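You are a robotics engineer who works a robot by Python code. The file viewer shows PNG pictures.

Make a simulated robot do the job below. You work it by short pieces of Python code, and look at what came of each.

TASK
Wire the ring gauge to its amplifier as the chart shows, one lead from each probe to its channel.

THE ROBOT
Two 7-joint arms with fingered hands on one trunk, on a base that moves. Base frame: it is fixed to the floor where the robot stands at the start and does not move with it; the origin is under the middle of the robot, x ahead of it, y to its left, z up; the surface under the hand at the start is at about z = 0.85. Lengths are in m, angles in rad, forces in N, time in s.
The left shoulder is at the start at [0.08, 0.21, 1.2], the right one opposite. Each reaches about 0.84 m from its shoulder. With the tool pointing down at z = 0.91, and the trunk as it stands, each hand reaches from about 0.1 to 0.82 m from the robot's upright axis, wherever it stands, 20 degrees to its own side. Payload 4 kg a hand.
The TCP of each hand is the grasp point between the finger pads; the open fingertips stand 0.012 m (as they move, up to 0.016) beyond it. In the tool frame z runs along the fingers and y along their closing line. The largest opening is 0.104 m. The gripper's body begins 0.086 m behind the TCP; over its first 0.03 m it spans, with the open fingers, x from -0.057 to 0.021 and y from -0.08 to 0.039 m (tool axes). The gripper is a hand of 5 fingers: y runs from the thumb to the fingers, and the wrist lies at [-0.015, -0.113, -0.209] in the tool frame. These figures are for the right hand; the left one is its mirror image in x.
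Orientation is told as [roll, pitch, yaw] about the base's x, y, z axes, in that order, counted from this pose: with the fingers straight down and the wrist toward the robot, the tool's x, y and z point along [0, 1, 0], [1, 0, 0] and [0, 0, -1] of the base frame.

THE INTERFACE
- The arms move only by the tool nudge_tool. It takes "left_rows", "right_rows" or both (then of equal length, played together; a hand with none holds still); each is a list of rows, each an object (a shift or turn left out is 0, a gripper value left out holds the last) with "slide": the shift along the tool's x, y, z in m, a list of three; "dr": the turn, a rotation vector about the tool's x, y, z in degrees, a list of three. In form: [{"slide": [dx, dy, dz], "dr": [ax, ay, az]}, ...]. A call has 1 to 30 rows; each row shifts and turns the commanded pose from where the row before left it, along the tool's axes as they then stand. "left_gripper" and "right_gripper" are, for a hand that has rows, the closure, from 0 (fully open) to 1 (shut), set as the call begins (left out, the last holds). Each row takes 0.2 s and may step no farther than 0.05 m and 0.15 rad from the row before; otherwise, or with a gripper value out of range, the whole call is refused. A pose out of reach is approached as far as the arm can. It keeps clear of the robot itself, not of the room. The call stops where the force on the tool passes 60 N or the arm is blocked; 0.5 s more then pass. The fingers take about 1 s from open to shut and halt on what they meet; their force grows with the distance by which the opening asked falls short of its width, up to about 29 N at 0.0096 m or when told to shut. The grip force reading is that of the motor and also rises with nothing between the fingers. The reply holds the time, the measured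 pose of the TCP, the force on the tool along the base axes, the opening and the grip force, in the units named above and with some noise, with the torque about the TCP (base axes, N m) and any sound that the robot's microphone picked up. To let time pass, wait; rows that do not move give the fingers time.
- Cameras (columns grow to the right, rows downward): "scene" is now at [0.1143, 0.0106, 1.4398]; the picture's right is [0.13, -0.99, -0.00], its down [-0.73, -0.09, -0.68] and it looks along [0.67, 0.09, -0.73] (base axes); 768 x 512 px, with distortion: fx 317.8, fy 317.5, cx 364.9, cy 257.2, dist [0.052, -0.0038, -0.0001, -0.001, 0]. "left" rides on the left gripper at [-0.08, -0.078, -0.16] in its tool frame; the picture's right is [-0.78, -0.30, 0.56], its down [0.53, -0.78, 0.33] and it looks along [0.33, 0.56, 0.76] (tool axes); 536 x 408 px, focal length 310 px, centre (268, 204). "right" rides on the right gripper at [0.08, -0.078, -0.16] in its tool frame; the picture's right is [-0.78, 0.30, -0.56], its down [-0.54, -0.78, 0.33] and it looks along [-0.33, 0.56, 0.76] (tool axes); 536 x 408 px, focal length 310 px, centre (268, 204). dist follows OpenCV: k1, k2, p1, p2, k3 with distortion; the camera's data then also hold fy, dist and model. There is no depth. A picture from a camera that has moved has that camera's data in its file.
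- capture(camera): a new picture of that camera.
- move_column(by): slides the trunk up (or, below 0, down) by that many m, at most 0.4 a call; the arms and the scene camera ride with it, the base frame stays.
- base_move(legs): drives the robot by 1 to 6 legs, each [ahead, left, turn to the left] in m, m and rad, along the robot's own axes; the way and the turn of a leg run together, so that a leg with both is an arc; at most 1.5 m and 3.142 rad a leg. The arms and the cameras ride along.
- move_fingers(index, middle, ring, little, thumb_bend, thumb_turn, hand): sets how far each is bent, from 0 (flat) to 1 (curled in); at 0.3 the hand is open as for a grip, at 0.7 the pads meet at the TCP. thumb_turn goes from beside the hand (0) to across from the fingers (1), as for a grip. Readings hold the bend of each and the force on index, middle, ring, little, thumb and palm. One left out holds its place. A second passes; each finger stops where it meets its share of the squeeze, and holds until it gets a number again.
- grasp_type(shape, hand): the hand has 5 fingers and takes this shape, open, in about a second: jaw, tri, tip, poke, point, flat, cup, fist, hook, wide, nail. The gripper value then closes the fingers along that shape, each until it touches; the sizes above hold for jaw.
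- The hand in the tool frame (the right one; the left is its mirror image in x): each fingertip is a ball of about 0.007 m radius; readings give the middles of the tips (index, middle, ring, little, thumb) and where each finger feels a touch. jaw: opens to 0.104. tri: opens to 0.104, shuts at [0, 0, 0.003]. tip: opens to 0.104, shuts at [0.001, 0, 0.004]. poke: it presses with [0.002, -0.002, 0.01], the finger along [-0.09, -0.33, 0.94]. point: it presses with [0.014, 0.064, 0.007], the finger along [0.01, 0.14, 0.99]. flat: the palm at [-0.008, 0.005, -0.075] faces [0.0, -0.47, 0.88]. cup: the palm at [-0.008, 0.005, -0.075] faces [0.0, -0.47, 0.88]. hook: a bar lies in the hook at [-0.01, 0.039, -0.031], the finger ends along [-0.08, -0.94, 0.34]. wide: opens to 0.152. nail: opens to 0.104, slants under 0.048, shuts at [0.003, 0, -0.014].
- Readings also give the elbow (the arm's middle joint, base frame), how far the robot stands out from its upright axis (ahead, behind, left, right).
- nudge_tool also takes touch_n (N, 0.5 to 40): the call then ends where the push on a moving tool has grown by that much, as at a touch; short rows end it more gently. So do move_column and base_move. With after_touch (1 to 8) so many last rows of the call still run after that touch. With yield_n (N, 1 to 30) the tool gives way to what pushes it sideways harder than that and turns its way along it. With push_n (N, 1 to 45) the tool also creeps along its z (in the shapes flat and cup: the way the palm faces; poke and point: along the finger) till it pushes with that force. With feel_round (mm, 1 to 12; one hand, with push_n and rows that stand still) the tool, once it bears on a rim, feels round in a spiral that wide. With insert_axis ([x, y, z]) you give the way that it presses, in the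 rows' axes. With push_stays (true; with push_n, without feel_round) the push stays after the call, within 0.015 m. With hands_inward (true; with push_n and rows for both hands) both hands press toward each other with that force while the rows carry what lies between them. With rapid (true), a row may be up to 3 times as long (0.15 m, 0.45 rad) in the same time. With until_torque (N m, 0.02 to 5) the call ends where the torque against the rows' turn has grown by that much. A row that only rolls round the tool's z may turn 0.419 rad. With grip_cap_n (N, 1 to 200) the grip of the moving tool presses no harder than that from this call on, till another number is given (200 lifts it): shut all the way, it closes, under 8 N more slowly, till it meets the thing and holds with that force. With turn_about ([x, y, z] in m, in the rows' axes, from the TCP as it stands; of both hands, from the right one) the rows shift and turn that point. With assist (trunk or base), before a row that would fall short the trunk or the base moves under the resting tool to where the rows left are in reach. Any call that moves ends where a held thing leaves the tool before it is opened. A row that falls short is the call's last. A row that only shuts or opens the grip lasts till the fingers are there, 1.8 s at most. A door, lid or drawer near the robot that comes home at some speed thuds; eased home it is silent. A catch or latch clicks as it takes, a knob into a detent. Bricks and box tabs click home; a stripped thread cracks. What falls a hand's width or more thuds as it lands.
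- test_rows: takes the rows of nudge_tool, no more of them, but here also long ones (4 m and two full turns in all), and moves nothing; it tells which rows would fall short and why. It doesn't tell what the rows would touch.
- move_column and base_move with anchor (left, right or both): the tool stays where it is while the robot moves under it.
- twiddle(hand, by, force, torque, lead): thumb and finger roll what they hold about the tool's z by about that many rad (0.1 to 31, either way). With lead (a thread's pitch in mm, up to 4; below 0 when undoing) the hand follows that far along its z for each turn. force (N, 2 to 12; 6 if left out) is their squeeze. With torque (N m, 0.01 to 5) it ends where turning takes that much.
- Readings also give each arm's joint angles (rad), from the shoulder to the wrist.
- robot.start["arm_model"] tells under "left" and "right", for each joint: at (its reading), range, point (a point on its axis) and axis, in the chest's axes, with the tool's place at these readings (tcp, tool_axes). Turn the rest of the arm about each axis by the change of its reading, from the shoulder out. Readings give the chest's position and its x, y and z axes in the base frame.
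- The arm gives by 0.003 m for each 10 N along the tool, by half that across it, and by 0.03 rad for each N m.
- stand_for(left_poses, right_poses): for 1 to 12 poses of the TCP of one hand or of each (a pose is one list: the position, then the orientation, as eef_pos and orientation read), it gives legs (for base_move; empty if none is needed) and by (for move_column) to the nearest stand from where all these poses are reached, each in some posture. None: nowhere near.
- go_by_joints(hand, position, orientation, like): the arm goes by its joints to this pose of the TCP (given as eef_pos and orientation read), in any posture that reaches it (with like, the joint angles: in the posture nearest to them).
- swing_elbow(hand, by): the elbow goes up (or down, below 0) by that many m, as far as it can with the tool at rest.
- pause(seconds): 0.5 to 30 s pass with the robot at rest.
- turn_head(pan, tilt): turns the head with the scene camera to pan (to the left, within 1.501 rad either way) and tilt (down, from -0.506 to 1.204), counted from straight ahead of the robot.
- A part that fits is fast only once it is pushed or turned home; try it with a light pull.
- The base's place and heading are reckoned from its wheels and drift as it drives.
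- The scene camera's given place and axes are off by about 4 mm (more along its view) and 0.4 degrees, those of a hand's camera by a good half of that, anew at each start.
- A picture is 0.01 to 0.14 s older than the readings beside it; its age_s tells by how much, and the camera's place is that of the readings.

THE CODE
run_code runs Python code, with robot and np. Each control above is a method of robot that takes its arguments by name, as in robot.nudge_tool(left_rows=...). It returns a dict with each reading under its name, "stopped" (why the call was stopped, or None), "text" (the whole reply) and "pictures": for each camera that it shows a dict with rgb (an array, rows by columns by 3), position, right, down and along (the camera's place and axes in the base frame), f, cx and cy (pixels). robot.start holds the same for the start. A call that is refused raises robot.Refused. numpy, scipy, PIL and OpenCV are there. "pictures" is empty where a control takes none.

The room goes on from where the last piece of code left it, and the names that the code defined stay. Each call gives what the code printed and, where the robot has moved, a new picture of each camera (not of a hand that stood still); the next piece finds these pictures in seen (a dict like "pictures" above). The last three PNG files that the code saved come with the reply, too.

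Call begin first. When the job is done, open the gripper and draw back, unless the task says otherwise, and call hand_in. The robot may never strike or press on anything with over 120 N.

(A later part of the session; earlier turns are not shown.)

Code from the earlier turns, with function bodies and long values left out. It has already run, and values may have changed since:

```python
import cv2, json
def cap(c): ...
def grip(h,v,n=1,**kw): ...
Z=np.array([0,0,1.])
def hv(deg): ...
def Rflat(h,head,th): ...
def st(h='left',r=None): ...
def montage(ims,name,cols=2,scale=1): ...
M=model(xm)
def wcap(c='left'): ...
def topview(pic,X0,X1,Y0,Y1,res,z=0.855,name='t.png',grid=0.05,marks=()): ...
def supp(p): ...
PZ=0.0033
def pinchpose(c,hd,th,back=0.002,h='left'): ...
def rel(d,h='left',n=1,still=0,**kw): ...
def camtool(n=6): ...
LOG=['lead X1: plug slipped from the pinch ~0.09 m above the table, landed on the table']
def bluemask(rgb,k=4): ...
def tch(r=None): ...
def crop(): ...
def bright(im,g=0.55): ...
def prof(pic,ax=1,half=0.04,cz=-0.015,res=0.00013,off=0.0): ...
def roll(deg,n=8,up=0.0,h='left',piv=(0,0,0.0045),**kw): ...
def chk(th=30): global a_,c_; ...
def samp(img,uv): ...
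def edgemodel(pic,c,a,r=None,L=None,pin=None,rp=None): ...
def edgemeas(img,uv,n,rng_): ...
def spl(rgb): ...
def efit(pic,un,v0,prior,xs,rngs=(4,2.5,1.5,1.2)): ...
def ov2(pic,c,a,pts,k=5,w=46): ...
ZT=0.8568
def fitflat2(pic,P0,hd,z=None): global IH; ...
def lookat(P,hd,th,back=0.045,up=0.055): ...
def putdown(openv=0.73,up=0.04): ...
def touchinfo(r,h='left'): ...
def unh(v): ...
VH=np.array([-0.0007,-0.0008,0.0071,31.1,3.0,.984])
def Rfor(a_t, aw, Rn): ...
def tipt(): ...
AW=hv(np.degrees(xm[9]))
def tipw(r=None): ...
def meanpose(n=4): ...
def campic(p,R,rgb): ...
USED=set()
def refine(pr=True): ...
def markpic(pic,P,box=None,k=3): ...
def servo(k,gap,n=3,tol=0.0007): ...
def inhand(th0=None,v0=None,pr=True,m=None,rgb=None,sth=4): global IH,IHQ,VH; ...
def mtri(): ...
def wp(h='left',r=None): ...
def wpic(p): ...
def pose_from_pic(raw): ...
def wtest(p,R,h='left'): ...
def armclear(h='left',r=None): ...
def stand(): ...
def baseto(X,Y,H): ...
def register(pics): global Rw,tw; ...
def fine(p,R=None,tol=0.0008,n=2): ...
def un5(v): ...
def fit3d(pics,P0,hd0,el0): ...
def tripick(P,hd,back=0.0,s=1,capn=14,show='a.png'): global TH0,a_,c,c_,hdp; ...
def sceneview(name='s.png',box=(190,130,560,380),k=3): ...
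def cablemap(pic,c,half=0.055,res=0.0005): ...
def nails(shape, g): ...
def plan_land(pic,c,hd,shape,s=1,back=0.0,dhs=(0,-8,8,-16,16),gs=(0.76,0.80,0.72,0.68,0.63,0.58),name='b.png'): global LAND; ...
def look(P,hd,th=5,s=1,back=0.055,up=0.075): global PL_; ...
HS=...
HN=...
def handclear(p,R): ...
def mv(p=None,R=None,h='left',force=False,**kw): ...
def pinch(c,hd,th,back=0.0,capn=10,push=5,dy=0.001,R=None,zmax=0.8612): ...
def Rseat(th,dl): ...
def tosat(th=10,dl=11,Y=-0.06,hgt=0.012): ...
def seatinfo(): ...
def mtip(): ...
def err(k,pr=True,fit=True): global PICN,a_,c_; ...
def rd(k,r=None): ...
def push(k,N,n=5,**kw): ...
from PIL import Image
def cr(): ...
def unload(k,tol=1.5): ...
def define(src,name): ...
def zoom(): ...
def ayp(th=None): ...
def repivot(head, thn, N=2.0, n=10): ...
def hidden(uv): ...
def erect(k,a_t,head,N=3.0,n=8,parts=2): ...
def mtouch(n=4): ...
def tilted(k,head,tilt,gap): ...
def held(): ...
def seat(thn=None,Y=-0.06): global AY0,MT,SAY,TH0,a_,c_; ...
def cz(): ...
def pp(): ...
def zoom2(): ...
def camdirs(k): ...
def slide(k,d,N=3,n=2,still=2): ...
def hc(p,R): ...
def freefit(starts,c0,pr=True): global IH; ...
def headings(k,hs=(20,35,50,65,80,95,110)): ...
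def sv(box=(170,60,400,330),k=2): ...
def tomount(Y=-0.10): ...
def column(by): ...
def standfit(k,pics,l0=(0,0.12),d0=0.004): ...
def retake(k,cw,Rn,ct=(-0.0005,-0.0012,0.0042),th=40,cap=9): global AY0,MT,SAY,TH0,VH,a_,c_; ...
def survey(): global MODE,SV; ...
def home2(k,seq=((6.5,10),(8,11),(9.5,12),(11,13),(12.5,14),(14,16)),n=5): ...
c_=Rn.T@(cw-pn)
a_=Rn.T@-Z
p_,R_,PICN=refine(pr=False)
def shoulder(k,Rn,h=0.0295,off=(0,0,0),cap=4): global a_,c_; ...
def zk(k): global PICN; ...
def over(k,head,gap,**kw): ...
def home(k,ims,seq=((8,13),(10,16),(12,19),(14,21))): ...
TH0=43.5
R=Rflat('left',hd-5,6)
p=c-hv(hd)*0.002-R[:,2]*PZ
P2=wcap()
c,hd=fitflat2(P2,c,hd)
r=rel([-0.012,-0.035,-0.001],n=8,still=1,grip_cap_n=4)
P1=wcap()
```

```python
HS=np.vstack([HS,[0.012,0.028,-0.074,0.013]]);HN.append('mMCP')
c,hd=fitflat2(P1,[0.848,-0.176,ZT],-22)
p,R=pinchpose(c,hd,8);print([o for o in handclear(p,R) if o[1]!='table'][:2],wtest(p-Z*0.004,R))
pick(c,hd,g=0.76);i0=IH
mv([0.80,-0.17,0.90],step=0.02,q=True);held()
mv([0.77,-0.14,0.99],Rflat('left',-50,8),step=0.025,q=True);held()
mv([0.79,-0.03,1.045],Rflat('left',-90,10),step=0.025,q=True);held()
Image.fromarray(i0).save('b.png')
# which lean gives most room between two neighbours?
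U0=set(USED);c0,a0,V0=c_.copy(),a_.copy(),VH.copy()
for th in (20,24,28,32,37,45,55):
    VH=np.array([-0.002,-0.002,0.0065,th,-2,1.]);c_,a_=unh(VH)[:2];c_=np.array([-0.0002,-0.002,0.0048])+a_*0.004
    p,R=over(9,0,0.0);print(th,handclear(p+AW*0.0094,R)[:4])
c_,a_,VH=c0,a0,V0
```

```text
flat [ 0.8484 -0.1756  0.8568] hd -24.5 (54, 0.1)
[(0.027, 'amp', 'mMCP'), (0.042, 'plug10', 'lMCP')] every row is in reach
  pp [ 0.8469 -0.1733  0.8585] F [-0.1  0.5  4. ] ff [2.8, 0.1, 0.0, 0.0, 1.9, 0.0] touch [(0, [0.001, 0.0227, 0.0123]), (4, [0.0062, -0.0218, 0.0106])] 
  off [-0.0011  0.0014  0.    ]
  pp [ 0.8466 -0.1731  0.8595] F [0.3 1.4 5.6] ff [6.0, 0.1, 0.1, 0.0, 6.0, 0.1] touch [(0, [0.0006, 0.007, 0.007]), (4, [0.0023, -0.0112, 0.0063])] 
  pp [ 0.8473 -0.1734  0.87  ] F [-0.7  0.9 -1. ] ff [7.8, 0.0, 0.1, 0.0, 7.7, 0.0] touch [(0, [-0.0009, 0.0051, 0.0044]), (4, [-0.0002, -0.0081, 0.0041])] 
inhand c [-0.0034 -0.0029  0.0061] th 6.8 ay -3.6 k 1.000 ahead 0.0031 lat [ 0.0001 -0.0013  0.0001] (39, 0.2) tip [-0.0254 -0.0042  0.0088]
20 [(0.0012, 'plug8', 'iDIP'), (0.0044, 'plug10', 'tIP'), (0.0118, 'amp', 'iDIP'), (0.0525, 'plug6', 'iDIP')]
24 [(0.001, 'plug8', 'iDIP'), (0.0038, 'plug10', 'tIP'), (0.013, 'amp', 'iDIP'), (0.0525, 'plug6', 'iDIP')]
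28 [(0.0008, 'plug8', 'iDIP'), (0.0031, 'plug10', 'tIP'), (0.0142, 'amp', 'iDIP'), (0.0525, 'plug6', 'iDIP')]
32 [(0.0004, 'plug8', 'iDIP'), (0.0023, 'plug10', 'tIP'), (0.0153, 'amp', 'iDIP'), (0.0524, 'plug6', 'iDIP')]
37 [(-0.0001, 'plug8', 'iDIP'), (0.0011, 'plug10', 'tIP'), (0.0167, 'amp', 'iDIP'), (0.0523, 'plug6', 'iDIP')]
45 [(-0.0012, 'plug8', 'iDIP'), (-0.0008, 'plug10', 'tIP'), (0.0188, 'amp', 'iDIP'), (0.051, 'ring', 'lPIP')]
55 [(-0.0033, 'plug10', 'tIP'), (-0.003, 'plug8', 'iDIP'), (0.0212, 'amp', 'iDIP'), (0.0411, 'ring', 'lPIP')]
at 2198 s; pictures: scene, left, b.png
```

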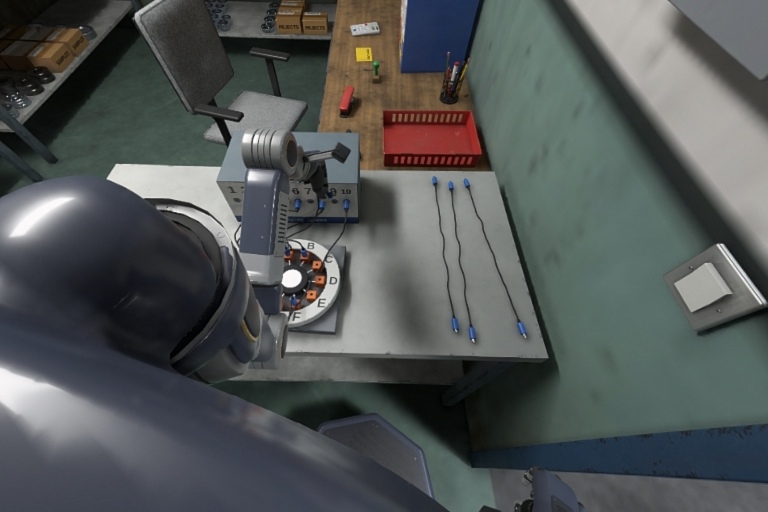

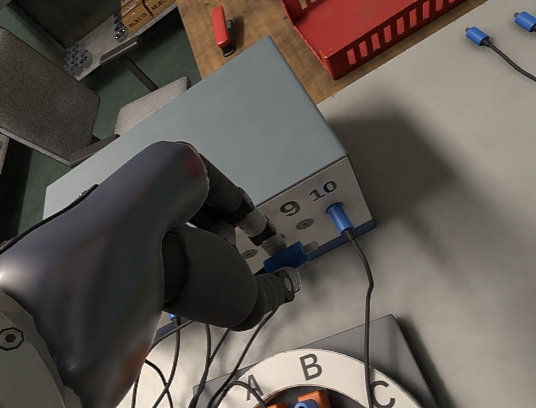

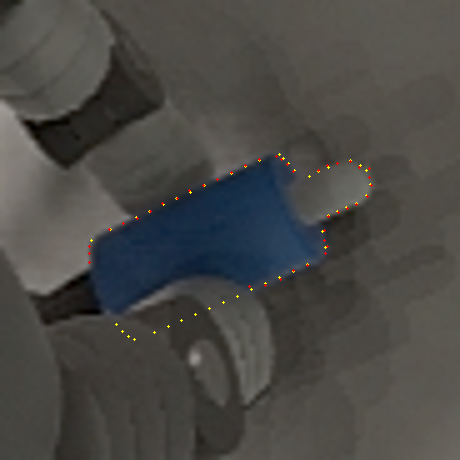

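```python
seatedge(33,-0.02)
```

```text
inhand c [-0.0034 -0.0023  0.0067] th 8.5 ay 2.4 k 0.999 ahead 0.0001 lat [0.0001 0.0005 0.0006] (36, 0.14) tip [-0.0253 -0.0014  0.01  ]
  pp [ 0.8597 -0.0174  1.0201] F [ 0.5 -0.1  0.2] ff [3.1, 0.0, 0.0, 0.0, 3.3, 0.1] touch [(0, [-0.0006, 0.0057, 0.0055]), (4, [0.0, -0.0075, 0.005])] stopped in row 8 (left hand): the force on the tool changed by as much as was asked; the c
  pp [ 0.8581 -0.0153  1.0196] F [ 0.6 -0.8  1.6] ff [3.5, 0.0, 0.0, 0.1, 3.6, 0.1] touch [(0, [-0.0014, 0.0048, 0.0051]), (4, [0.0003, -0.0088, 0.0037])] 
  pp [ 0.8588 -0.0164  1.0187] F [ 0.1 -0.   1.4] ff [3.7, 0.0, 0.0, 0.0, 3.3, 0.0] touch [(0, [-0.001, 0.0052, 0.0054]), (4, [0.0002, -0.0084, 0.0043])] 
inhand c [-0.0029 -0.0033  0.0064] th 35.9 ay -2.2 k 1.001 ahead 0.0027 lat [-0.0001 -0.0015 -0.0003] (38, 0.16) tip [-0.0209 -0.0042  0.0195]
  plug at [ 0.8557 -0.0206  1.0171] [-0.0332 -0.9981 -0.0514]
  pp [ 0.8594 -0.0166  1.0183] F [ 0.1 -0.1  3.1] ff [4.8, 0.1, 0.0, 0.0, 4.0, 0.1] touch [(0, [-0.0016, 0.0057, 0.0047]), (4, [-0.001, -0.008, 0.0038])] 
  pp [ 0.8594 -0.0163  1.0178] F [ 0.1 -0.1  5.2] ff [6.4, 0.0, 0.0, 0.0, 3.7, 0.1] touch [(0, [0.0003, 0.0074, 0.0065]), (4, [-0.0012, -0.0072, 0.0023])] 
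  pp [ 0.8597 -0.0155  1.0181] F [ 0.2 -0.5  7.3] ff [8.5, 0.1, 0.0, 0.0, 3.6, 0.0] touch [(0, [0.001, 0.0097, 0.0083]), (4, [-0.0009, -0.0076, 0.0029])] 
  t 2210.8 gap 0.0066 ff [6.8, 0.0, 0.1, 0.0, 6.9, 0.1] touch [(0, [-0.0004, 0.0047, 0.0044]), (4, [-0.0007, -0.0081, 0.0045])] tips [-0.0007, 0.0103, 0.0048] [-0.0014, -0.0141, 0.0034] F [ 0.3  0.2 -0.3]
MT [-0.0005 -0.0015  0.0044] [-0.001  -0.0016  0.0045]
inhand c [-0.0031 -0.0029  0.007 ] th 32.2 ay -0.8 k 1.000 ahead 0.0036 lat [ 0.0004 -0.0013  0.0007] (38, 0.14) tip [-0.0219 -0.0032  0.0188]
at 2212 s; pictures: scene, left, b.png
```

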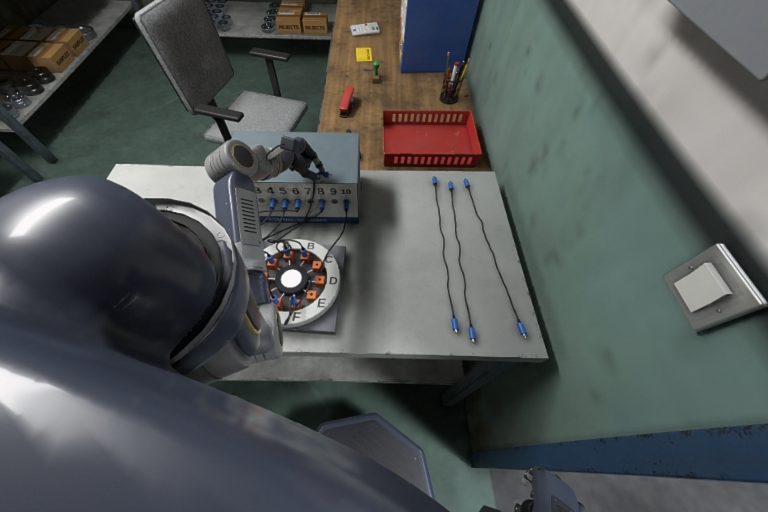

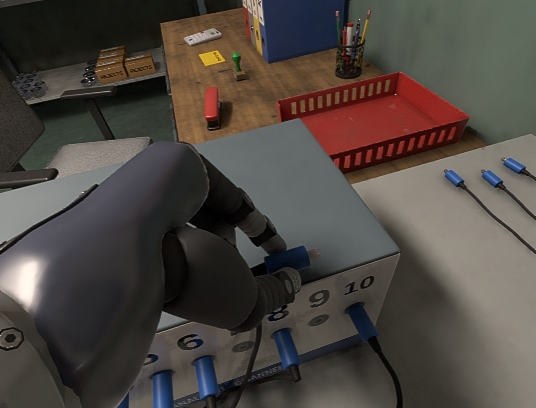

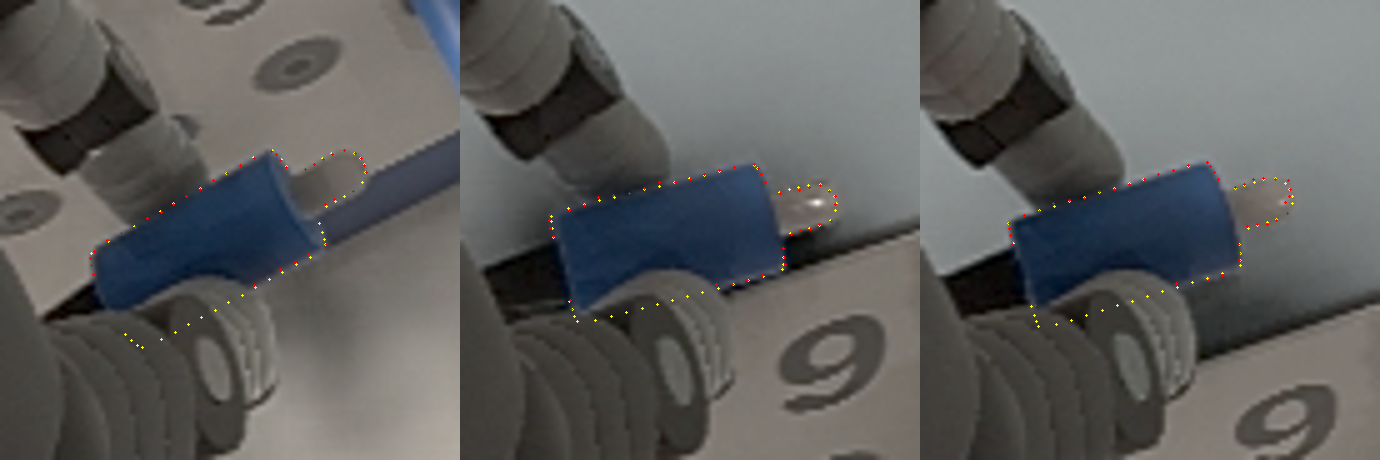

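```python
MODE='s';ROLL=0;HS0=HS.copy();print(HS[11:13]);HS[0,1]=0.024
mv([0.80,-0.02,1.05],q=True);held(); mv([0.775,-0.035,1.01],Rflat('left',-10,30),q=True);held()
mv(*over(9,0,0.035)); MT=mtouch(3).mean(0); tch(); err(9)
Image.fromarray(markpic(PICN,[M[j] for j in range(1,11)],box=(220,130,460,380))).save('b.png')
```

```text
[[ 0.    -0.035 -0.018  0.01 ]
 [ 0.    -0.04  -0.05   0.016]]
l t 2218.8 stop None p [ 0.7882 -0.04    0.9473] z [ 0.53 -0.   -0.85] F [-0.3  0.2 -0.4] gap 0.0064 gf 7.2 clr (0.211, 'table') el [0.42 0.02 1.05] q [ 0.49  0.27 -0.49  1.48 -0.7  -1.67  2.26]
  t 2219.7 gap 0.0064 ff [6.7, 0.0, 0.0, 0.0, 6.7, 0.0] touch [(0, [0.0006, 0.0048, 0.0046]), (4, [-0.0008, -0.0079, 0.0044])] tips [-0.0007, 0.0103, 0.0048] [0.0006, -0.0141, 0.0031] F [-0.   0.1 -0.3]
  tip-hole mm [-35.7  -1.1  -2.1] axis [ 0.999 -0.039 -0.013] th 32.8 ay -2.7 (35, 0.18) by readings [-34.7  -2.3  -1. ]
at 2220 s; pictures: scene, left, b.png
```

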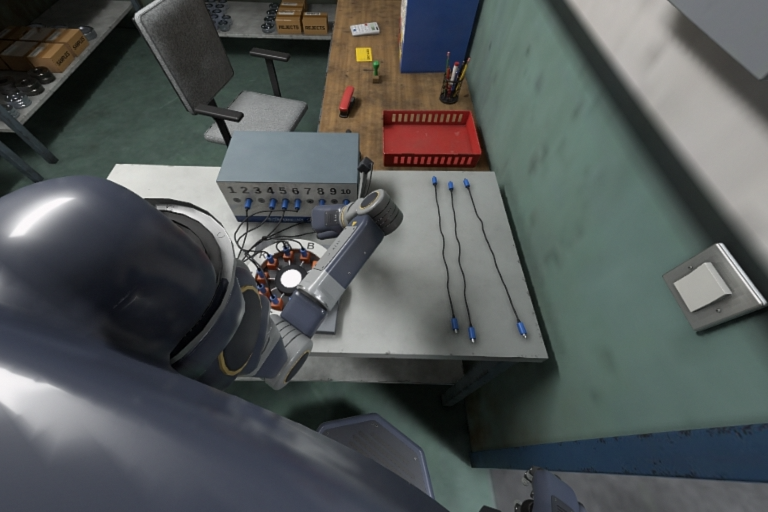

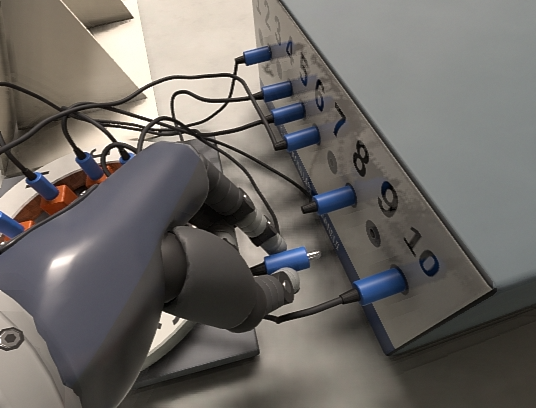

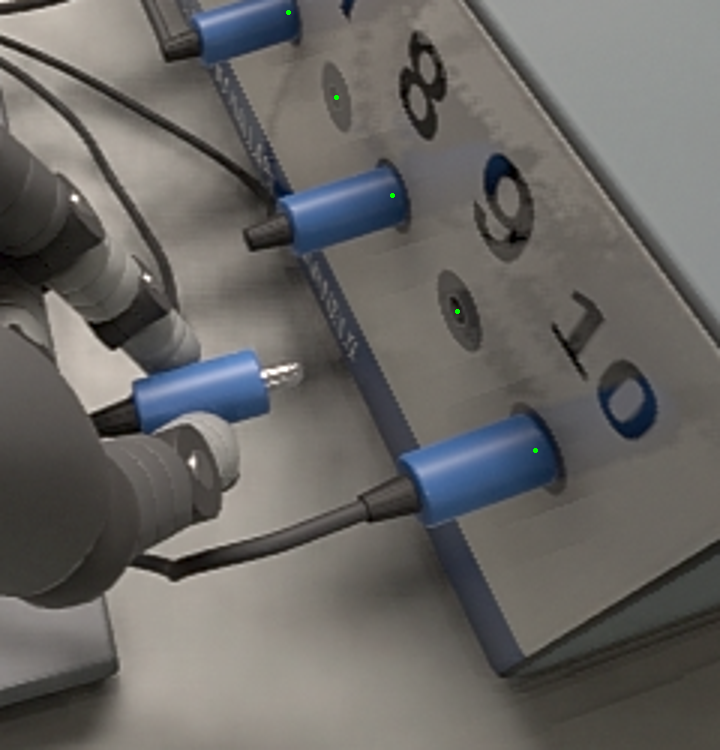

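```python
HS[11,1]=-0.031
def home(k,ims):
    ok=home2(k,seq=((7,10),(8.5,11),(10,12),(11.5,13),(13,14),(14.5,15),(16,17)))
    ims.append(cv2.resize(bright(cap('left')['rgb'][215:305,240:340],0.75),(400,360),interpolation=cv2.INTER_CUBIC))
    return ok
TH0=(TH0+VH[3])/2
r=plugin(9,0);st();tch()
```

```text
tip-hole mm [-13.1   1.3   0.6] axis [ 0.999 -0.026  0.042] th 30.2 ay -4.0 (33, 0.21) by readings [-13.8   1.    0.7]
  tip-hole mm [-7.7  1.9 -0.1] axis [ 0.999  0.024 -0.029] th 31.9 ay -2.5 (38, 0.19) by readings [-6.9  0.9 -0.1]
  tip-hole mm [-4.3  0.   0.2] axis [ 0.997  0.039 -0.064] th 34.0 ay -1.7 (38, 0.17) by readings [-4.3  0.5 -0.3]
  rd [ 3.6 -0.7  0.8] F [-0.6  0.1 -0. ] ff 7.2 6.8 tips [-0.0007, 0.0103, 0.0048] [0.0001, -0.0144, 0.0024]  []
  middle: view -1.1 across 1.3 depth 2.1 mm; lean across 0.6, th 33.8 (37, 0.13)
  rd [ 4.6 -0.9 -0.9] F [-2.5 -0.1  0. ] ff 8.9 8.6 tips [-0.0007, 0.0103, 0.0048] [0.0005, -0.0127, 0.001]  []
  middle: view -1.0 across -0.4 depth 3.9 mm; lean across 0.0, th 35.4 (40, 0.12)
  rd [ 7.3 -0.2 -0.1] F [-4.4  0.9 -0.1] ff 10.6 10.0 tips [-0.0016, 0.0115, 0.0047] [0.0, -0.0126, 0.0019]  []
  rd [ 7.6 -0.7 -0.1] F [-6.6 -0.   0.4] ff 10.6 10.4 tips [-0.001, 0.0106, 0.0053] [0.0, -0.0126, 0.0019]  []
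  rd [ 9.5 -0.2 -0.7] F [-8.5  0.1  0.4] ff 12.0 11.8 tips [-0.001, 0.0106, 0.0053] [0.0, -0.0126, 0.0019]  []
  rd [17.8  1.8  4.9] F [-4.7  1.4  4.8] ff 7.3 4.8 tips [-0.0026, 0.0038, 0.0027] [0.0007, -0.0077, 0.0004]  []
  pinch collapsed
  rd [17.7  1.6  4.8] F [-0.8  2.2  8.3] ff 7.0 5.0 tips [-0.0026, 0.0038, 0.0027] [0.0007, -0.0077, 0.0004]  []
not home
l t 2233.1 stop None p [ 0.8402 -0.0387  0.955 ] z [ 0.51  0.04 -0.86] F [-0.8  1.5  8. ] gap 0.0078 gf 5.1 clr (0.176, 'amp') el [0.48 0.   1.07] q [ 0.44  0.48 -0.44  1.25 -0.62 -1.68  2.3 ]
  t 2233.1 gap 0.0078 ff [7.0, 0.0, 0.0, 0.1, 5.0, 0.0] touch [(0, [0.002, 0.0019, 0.0082]), (4, [0.0023, -0.004, 0.0063])] tips [-0.0026, 0.0038, 0.0027] [0.0007, -0.0077, 0.0004] F [-0.8  2.2  8.3]
at 2233 s; pictures: scene, left, b.png
```

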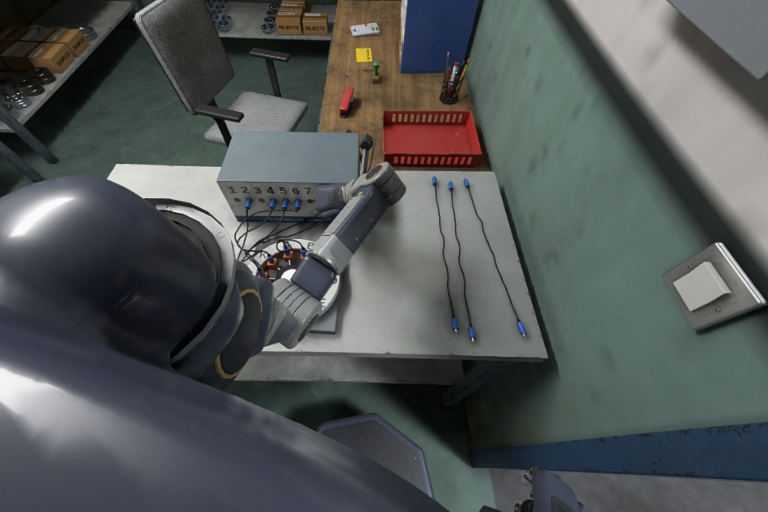

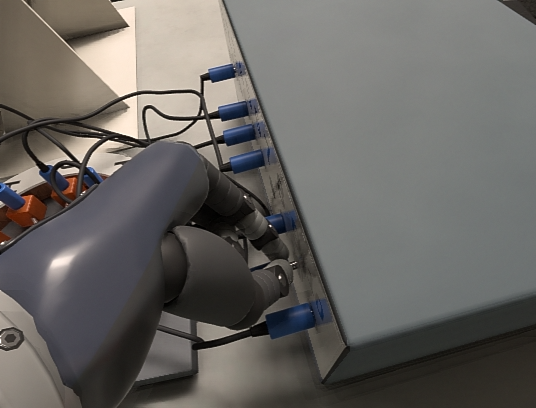

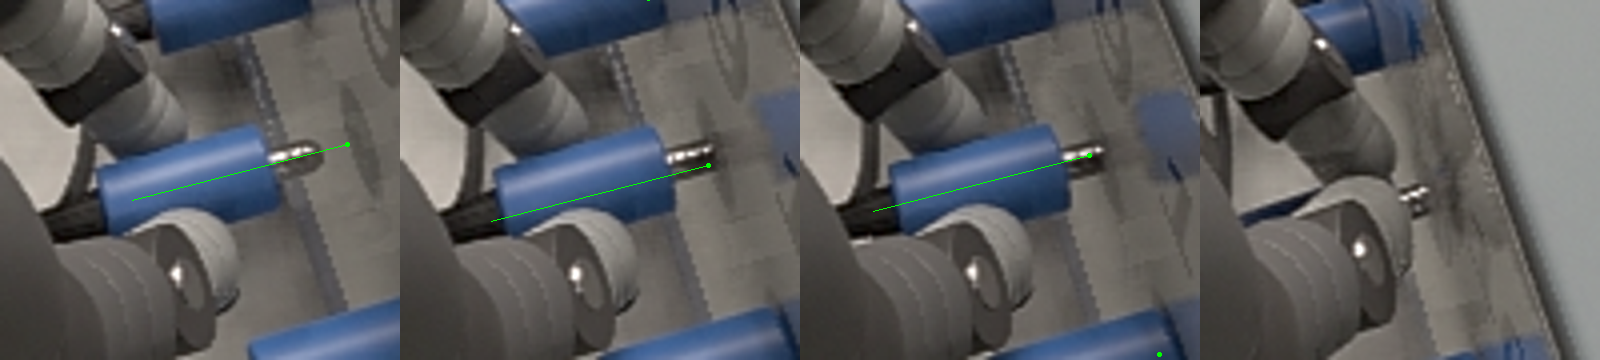

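```python
r=rel([-0.002,0,0.005],n=3,still=1,grip_cap_n=3);touchinfo(r)
r=grip('left',0.83,n=3);touchinfo(r)
r=rel([-0.010,0,0.003],n=3,still=1);touchinfo(r)
p_,R_,PA=refine();Image.fromarray(markpic(PA,[M[9]-AW*t for t in (0,0.0256,0.035)],box=(220,200,350,320),k=5)).save('b.png')
```

```text
pp [ 0.8418 -0.0404  0.9532] F [0.6 0.6 2.7] ff [2.9, 0.0, 0.0, 0.1, 1.2, 0.0] touch [(0, [0.0005, 0.002, 0.0082]), (4, [0.0019, -0.0044, 0.0056])] 
  pp [ 0.8396 -0.0401  0.9523] F [0.1 0.3 0.6] ff [0.0, 0.0, 0.0, 0.1, 0.0, 0.0] touch [] 
  pp [ 0.8315 -0.0398  0.9543] F [-0.3  0.1  0. ] ff [0.0, 0.0, 0.1, 0.1, 0.0, 0.0] touch [] 
refine [] [0. 0. 0. 0. 0. 0.] res None
at 2237 s; pictures: scene, left, b.png
```

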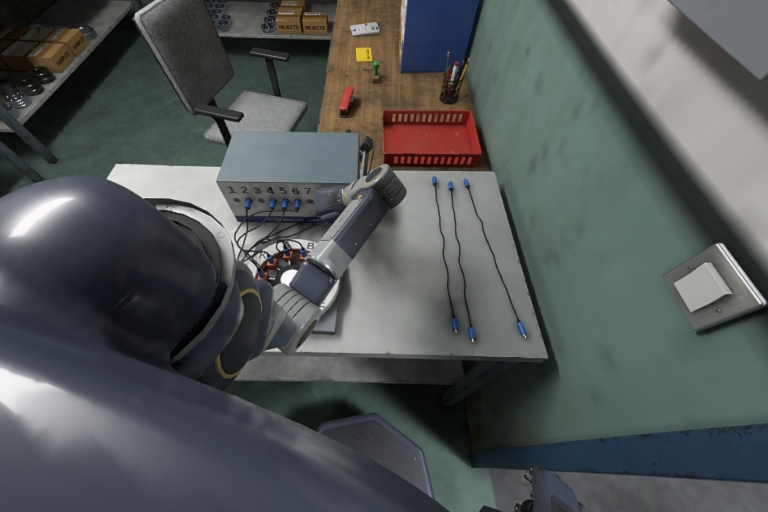

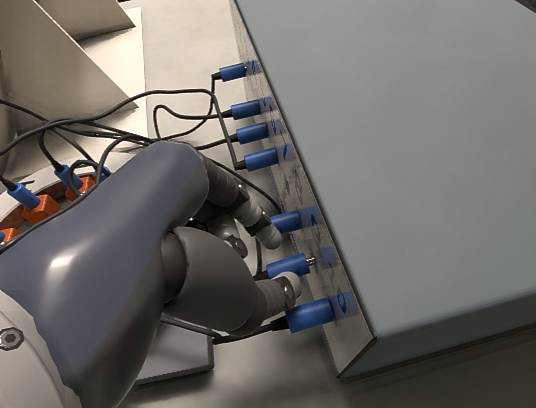

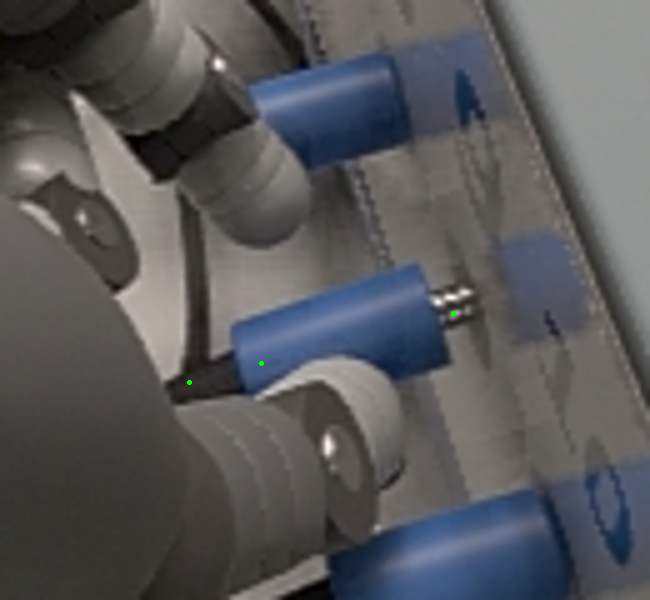

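```python
Rn=Rflat('left',0,35)
cw=M[9]-AW*0.0183+[0,0.0003,-0.0020];ct=np.array([-0.0008,-0.0012,0.0036])
pn=cw-AW*0.004+[0,0,-0.0005]-Rn@ct
mv(pn,Rn,astep=0.04,step=0.004,q=True,force=True);fine(pn,Rn)
ims=[zk(9)]
r=grip('left',1.0,n=4,grip_cap_n=6);touchinfo(r)
c_=Rn.T@(cw-pn);a_=Rn.T@AW;MT=mtouch(3).mean(0);print(MT,mtip())
TH0=30;AY0=0;SAY=6;VH[:3]=c_;c_,a_=inhand(30,VH,m=MT,sth=5);rd(9);ims.append(zk(9));ims.append(IH[50:410])
Image.fromarray(np.hstack(ims)).save('b.png')
```

```text
pp [ 0.8269 -0.0406  0.9424] F [-0.3 -0.2 -0.1] ff [4.9, 0.0, 0.1, 0.1, 4.9, 0.0] touch [(0, [-0.0018, 0.0049, 0.0044]), (4, [0.0004, -0.0076, 0.0025])] 
[-0.0005 -0.0004  0.0036] [-0.     -0.0007  0.0044]
inhand c [-0.0071 -0.0013  0.0078] th 34.2 ay 0.7 k 1.001 ahead 0.0078 lat [-0.0002 -0.001  -0.0003] (35, 0.17) tip [-0.0255 -0.001   0.0202]
  rd [ 6.4  0.4 -1.5] F [-0.5 -0.1  0.3] ff 4.9 5.1 tips [-0.0009, 0.0107, 0.0046] [0.0008, -0.0127, 0.0034]  []
at 2242 s; pictures: scene, left, b.png
```

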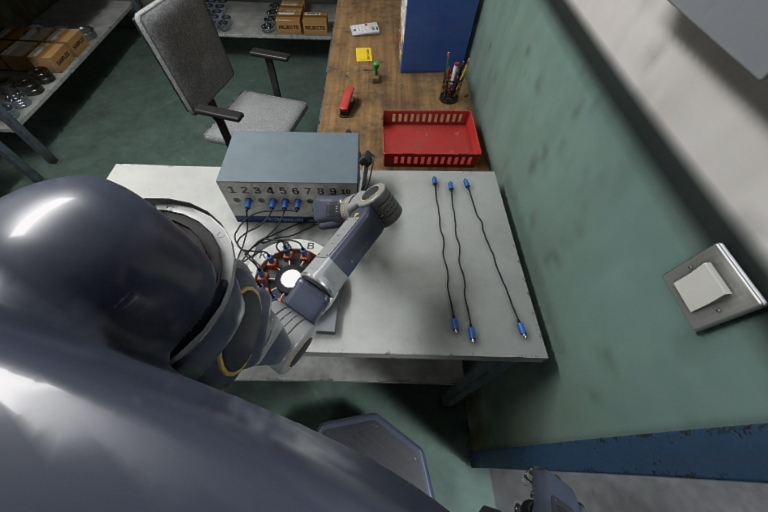

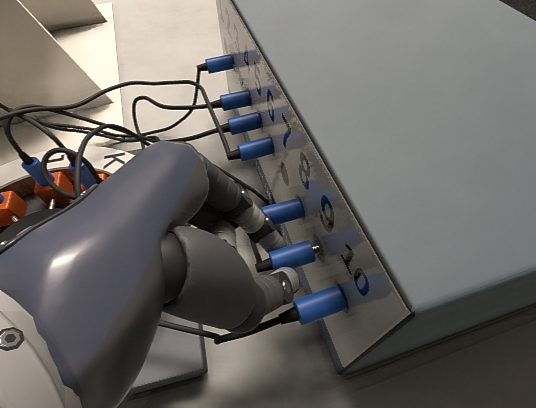

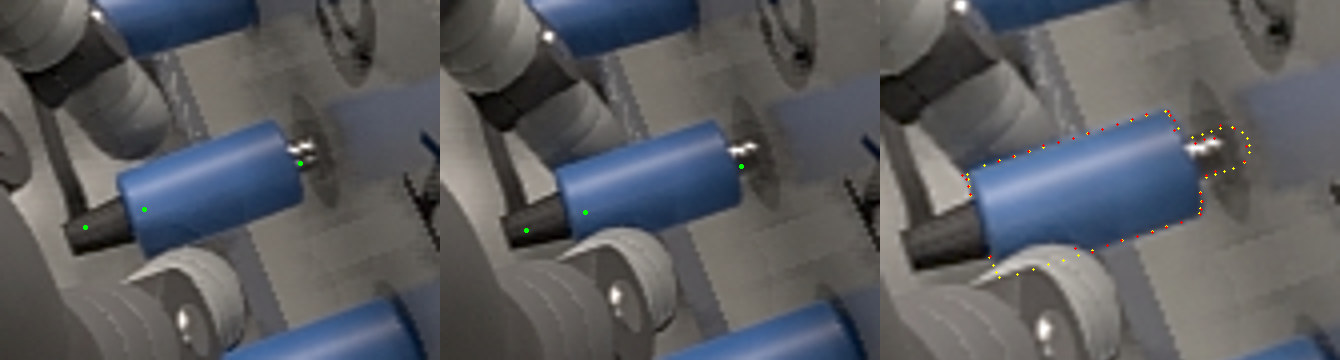

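```python
r=slide(9,[0,0,0.0010],N=4,n=2,still=2);touchinfo(r)
ok=home2(9,seq=((6,9),(8,11),(10,13),(11.5,15),(13,16),(14.5,17)));print(ok);tch();Image.fromarray(zk(9)).save('b.png')
```

```text
rd [ 7.7  0.3 -1. ] F [-3.  -0.1 -0. ] ff 5.3 4.9 tips [-0.0009, 0.0107, 0.0046] [-0.0005, -0.0128, 0.0029]  []
  pp [ 0.8282 -0.0408  0.943 ] F [-3.  -0.1 -0. ] ff [5.3, 0.1, 0.0, 0.0, 4.9, 0.0] touch [(0, [-0.0007, 0.0079, 0.0038]), (4, [0.001, -0.0074, 0.0024])] 
  rd [ 8.   0.2 -1.1] F [-4.9  0.1  0. ] ff 7.9 7.9 tips [-0.0009, 0.0107, 0.0046] [-0.0002, -0.0121, 0.0024]  []
  rd [ 7.5  1.3 -0.9] F [-6.9  0.6  0. ] ff 10.6 10.1 tips [-0.0009, 0.0107, 0.0046] [-0.0002, -0.011, 0.002]  []
  rd [ 9.   1.6 -0.3] F [-8.4  0.5 -0.3] ff 12.1 12.3 tips [-0.0009, 0.0107, 0.0046] [0.0009, -0.0123, 0.0019]  []
  rd [12.4 -0.1 -0.9] F [-8.9  0.8 -0.2] ff 13.6 14.1 tips [-0.0009, 0.0107, 0.0046] [-0.0004, -0.0125, 0.0022]  [('heard', 'snap')]
     ['heard: snap']
True
  t 2248.3 gap 0.0104 ff [13.6, 0.0, 0.0, 0.0, 14.1, 0.1] touch [(0, [-0.0002, 0.0072, 0.0039]), (4, [-0.0004, -0.0078, 0.0027])] tips [-0.0009, 0.0107, 0.0046] [-0.0004, -0.0125, 0.0022] F [-8.9  0.8 -0.2]
at 2248 s; pictures: scene, left, b.png
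```

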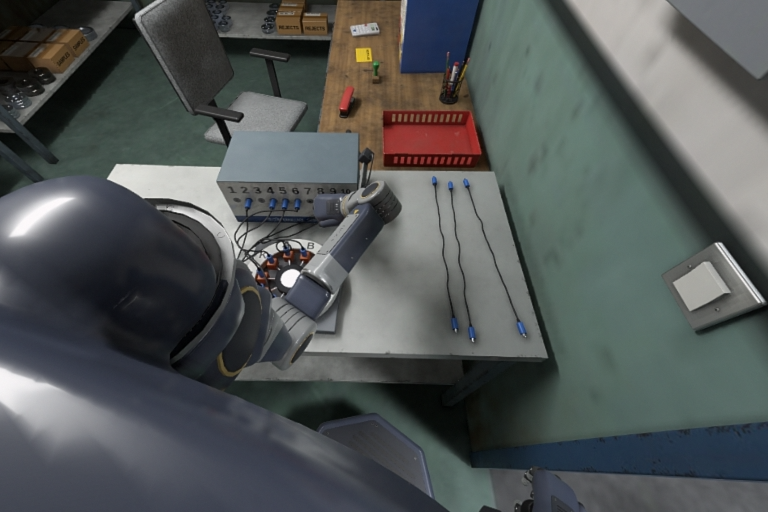

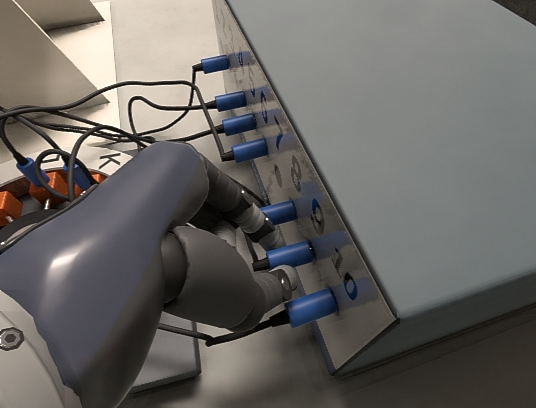

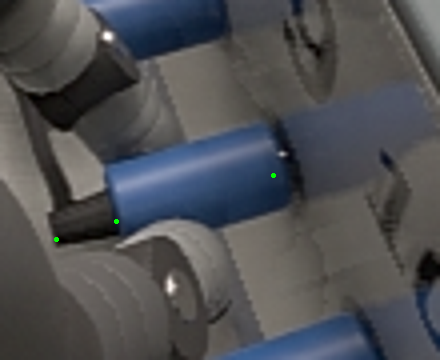

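```python
r=push(9,13,n=6,grip_cap_n=16);Image.fromarray(zk(9)).save('b.png')
letgo(9,0.83);HS=HS0.copy();survey();print(USED)
```

```text
rd [13.2  1.3 -1. ] F [-10.8  -0.2   0.1] ff 14.7 15.2 tips [-0.0029, 0.011, 0.0034] [-0.0004, -0.0125, 0.0022]  []
  rd [11.5  0.7  0. ] F [-1.3 -1.3 -0.2] ff 14.0 15.3 tips [-0.0024, 0.0101, 0.0041] [-0.0024, -0.0132, 0.0025]  []
  t 2256.3 gap 0.0188 ff [0.0, 0.1, 0.1, 0.1, 0.0, 0.1] touch [] tips [0.0001, 0.0163, 0.004] [-0.0004, -0.0164, 0.003] F [-0.3 -0.1  0.3]
refine ['D', 'E', 3, 7] [ 0.0002  0.001  -0.0005  0.0012  0.0001  0.0009] res 0.12
{2, 4, 5, 6, 'H', 'A', 8, 10, 9, 'G', 'B', 'F', 'K', 'J'}
at 2262 s; pictures: scene, left, b.png, t.png
```

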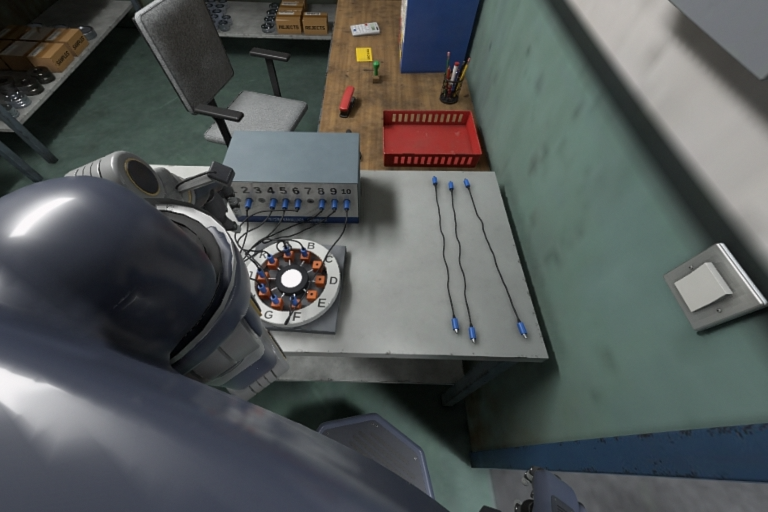

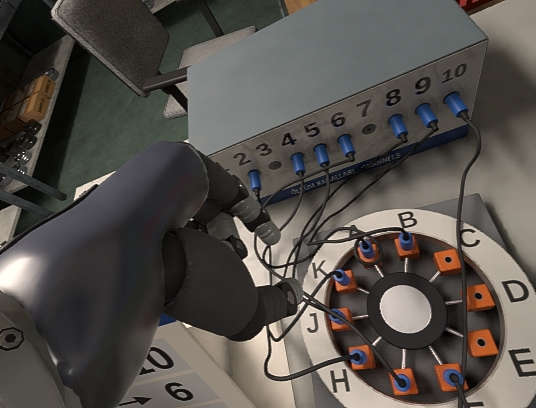

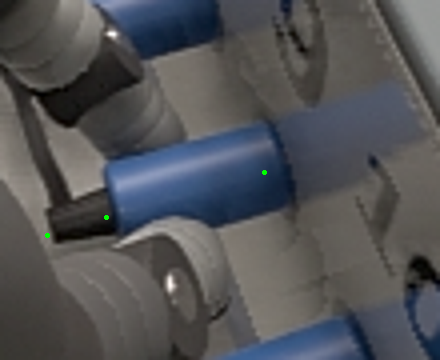

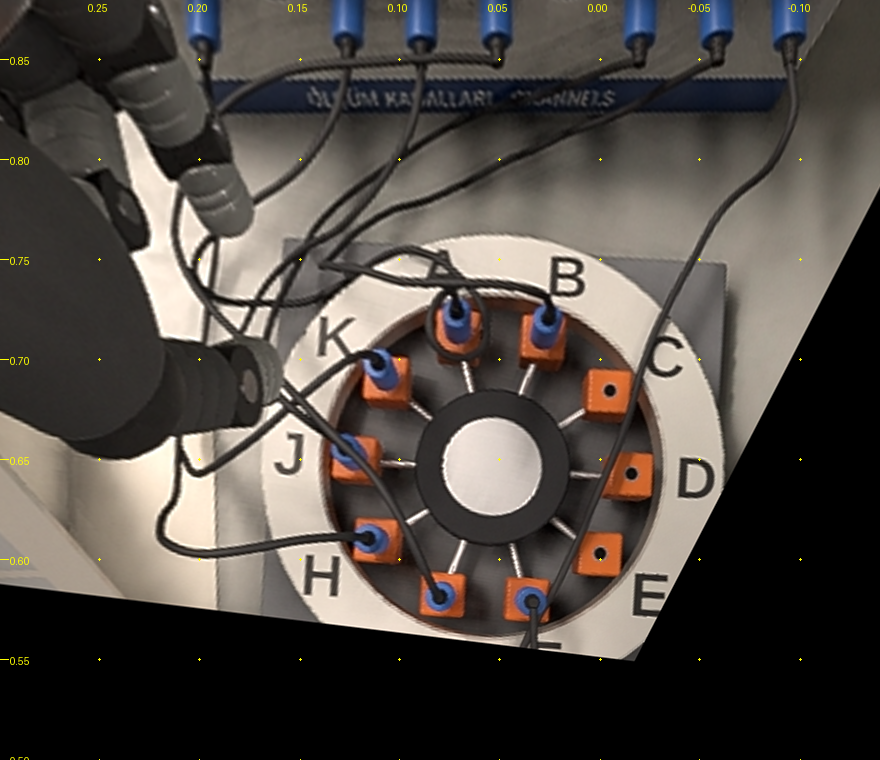

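```python
mv([0.64,-0.05,1.05],Rflat('left',-120,8),q=True)
mv([0.61,-0.22,1.0],Rflat('left',-160,8),q=True)
c,hd=look([0.551,-0.339,ZT],-180,th=8);i0=IH
p,R=pinchpose(c,hd,8);print(wtest(p-Z*0.005,R))
pick(c,hd,g=0.79)
montage([i0,IH],'b.png',2)
mv([0.51,-0.28,0.91],step=0.02,q=True);held()
mv([0.45,-0.22,0.96],Rflat('left',-175,10),step=0.02,q=True);held()
mv([0.37,-0.24,0.98],Rflat('left',-165,12),step=0.02);held()
sceneview()
```

```text
flat [ 0.5506 -0.339   0.8568] hd -179.9 (43, 0.22)
every row is in reach
  pp [ 0.5536 -0.339   0.8598] F [0.6 0.4 3.3] ff [0.1, 0.0, 0.1, 0.1, 5.6, 0.0] touch [(4, [0.0062, -0.0208, 0.0104])] 
  off [0.001  0.0013 0.    ]
  pp [ 0.5538 -0.3388  0.8599] F [0.2 0.8 5. ] ff [6.7, 0.0, 0.0, 0.0, 12.1, 0.0] touch [(0, [-0.0011, 0.0059, 0.0041]), (4, [0.0022, -0.0117, 0.0072])] 
  pp [ 0.5541 -0.3395  0.8702] F [-0.4 -0.  -1.1] ff [3.0, 0.0, 0.1, 0.0, 2.9, 0.1] touch [(0, [-0.0012, 0.0068, 0.0039]), (4, [-0.0008, -0.0071, 0.0055])] 
inhand c [-0.0037 -0.0016  0.0058] th -3.6 ay -4.1 k 1.000 ahead 0.0028 lat [ 0.0001 -0.0012  0.    ] (36, 0.21) tip [-0.0258 -0.0032  0.0044]
l t 2283.6 stop None p [ 0.3688 -0.239   0.9823] z [-0.19 -0.05 -0.98] F [-0.2 -0.7 -0.7] gap 0.0112 gf 3.9 clr (0.344, 'table') el [0.15 0.06 1.13] q [ 0.42 -0.72 -0.67  2.3   0.12 -1.28 -0.64]
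at 2284 s; pictures: scene, left, b.png, s.png
```

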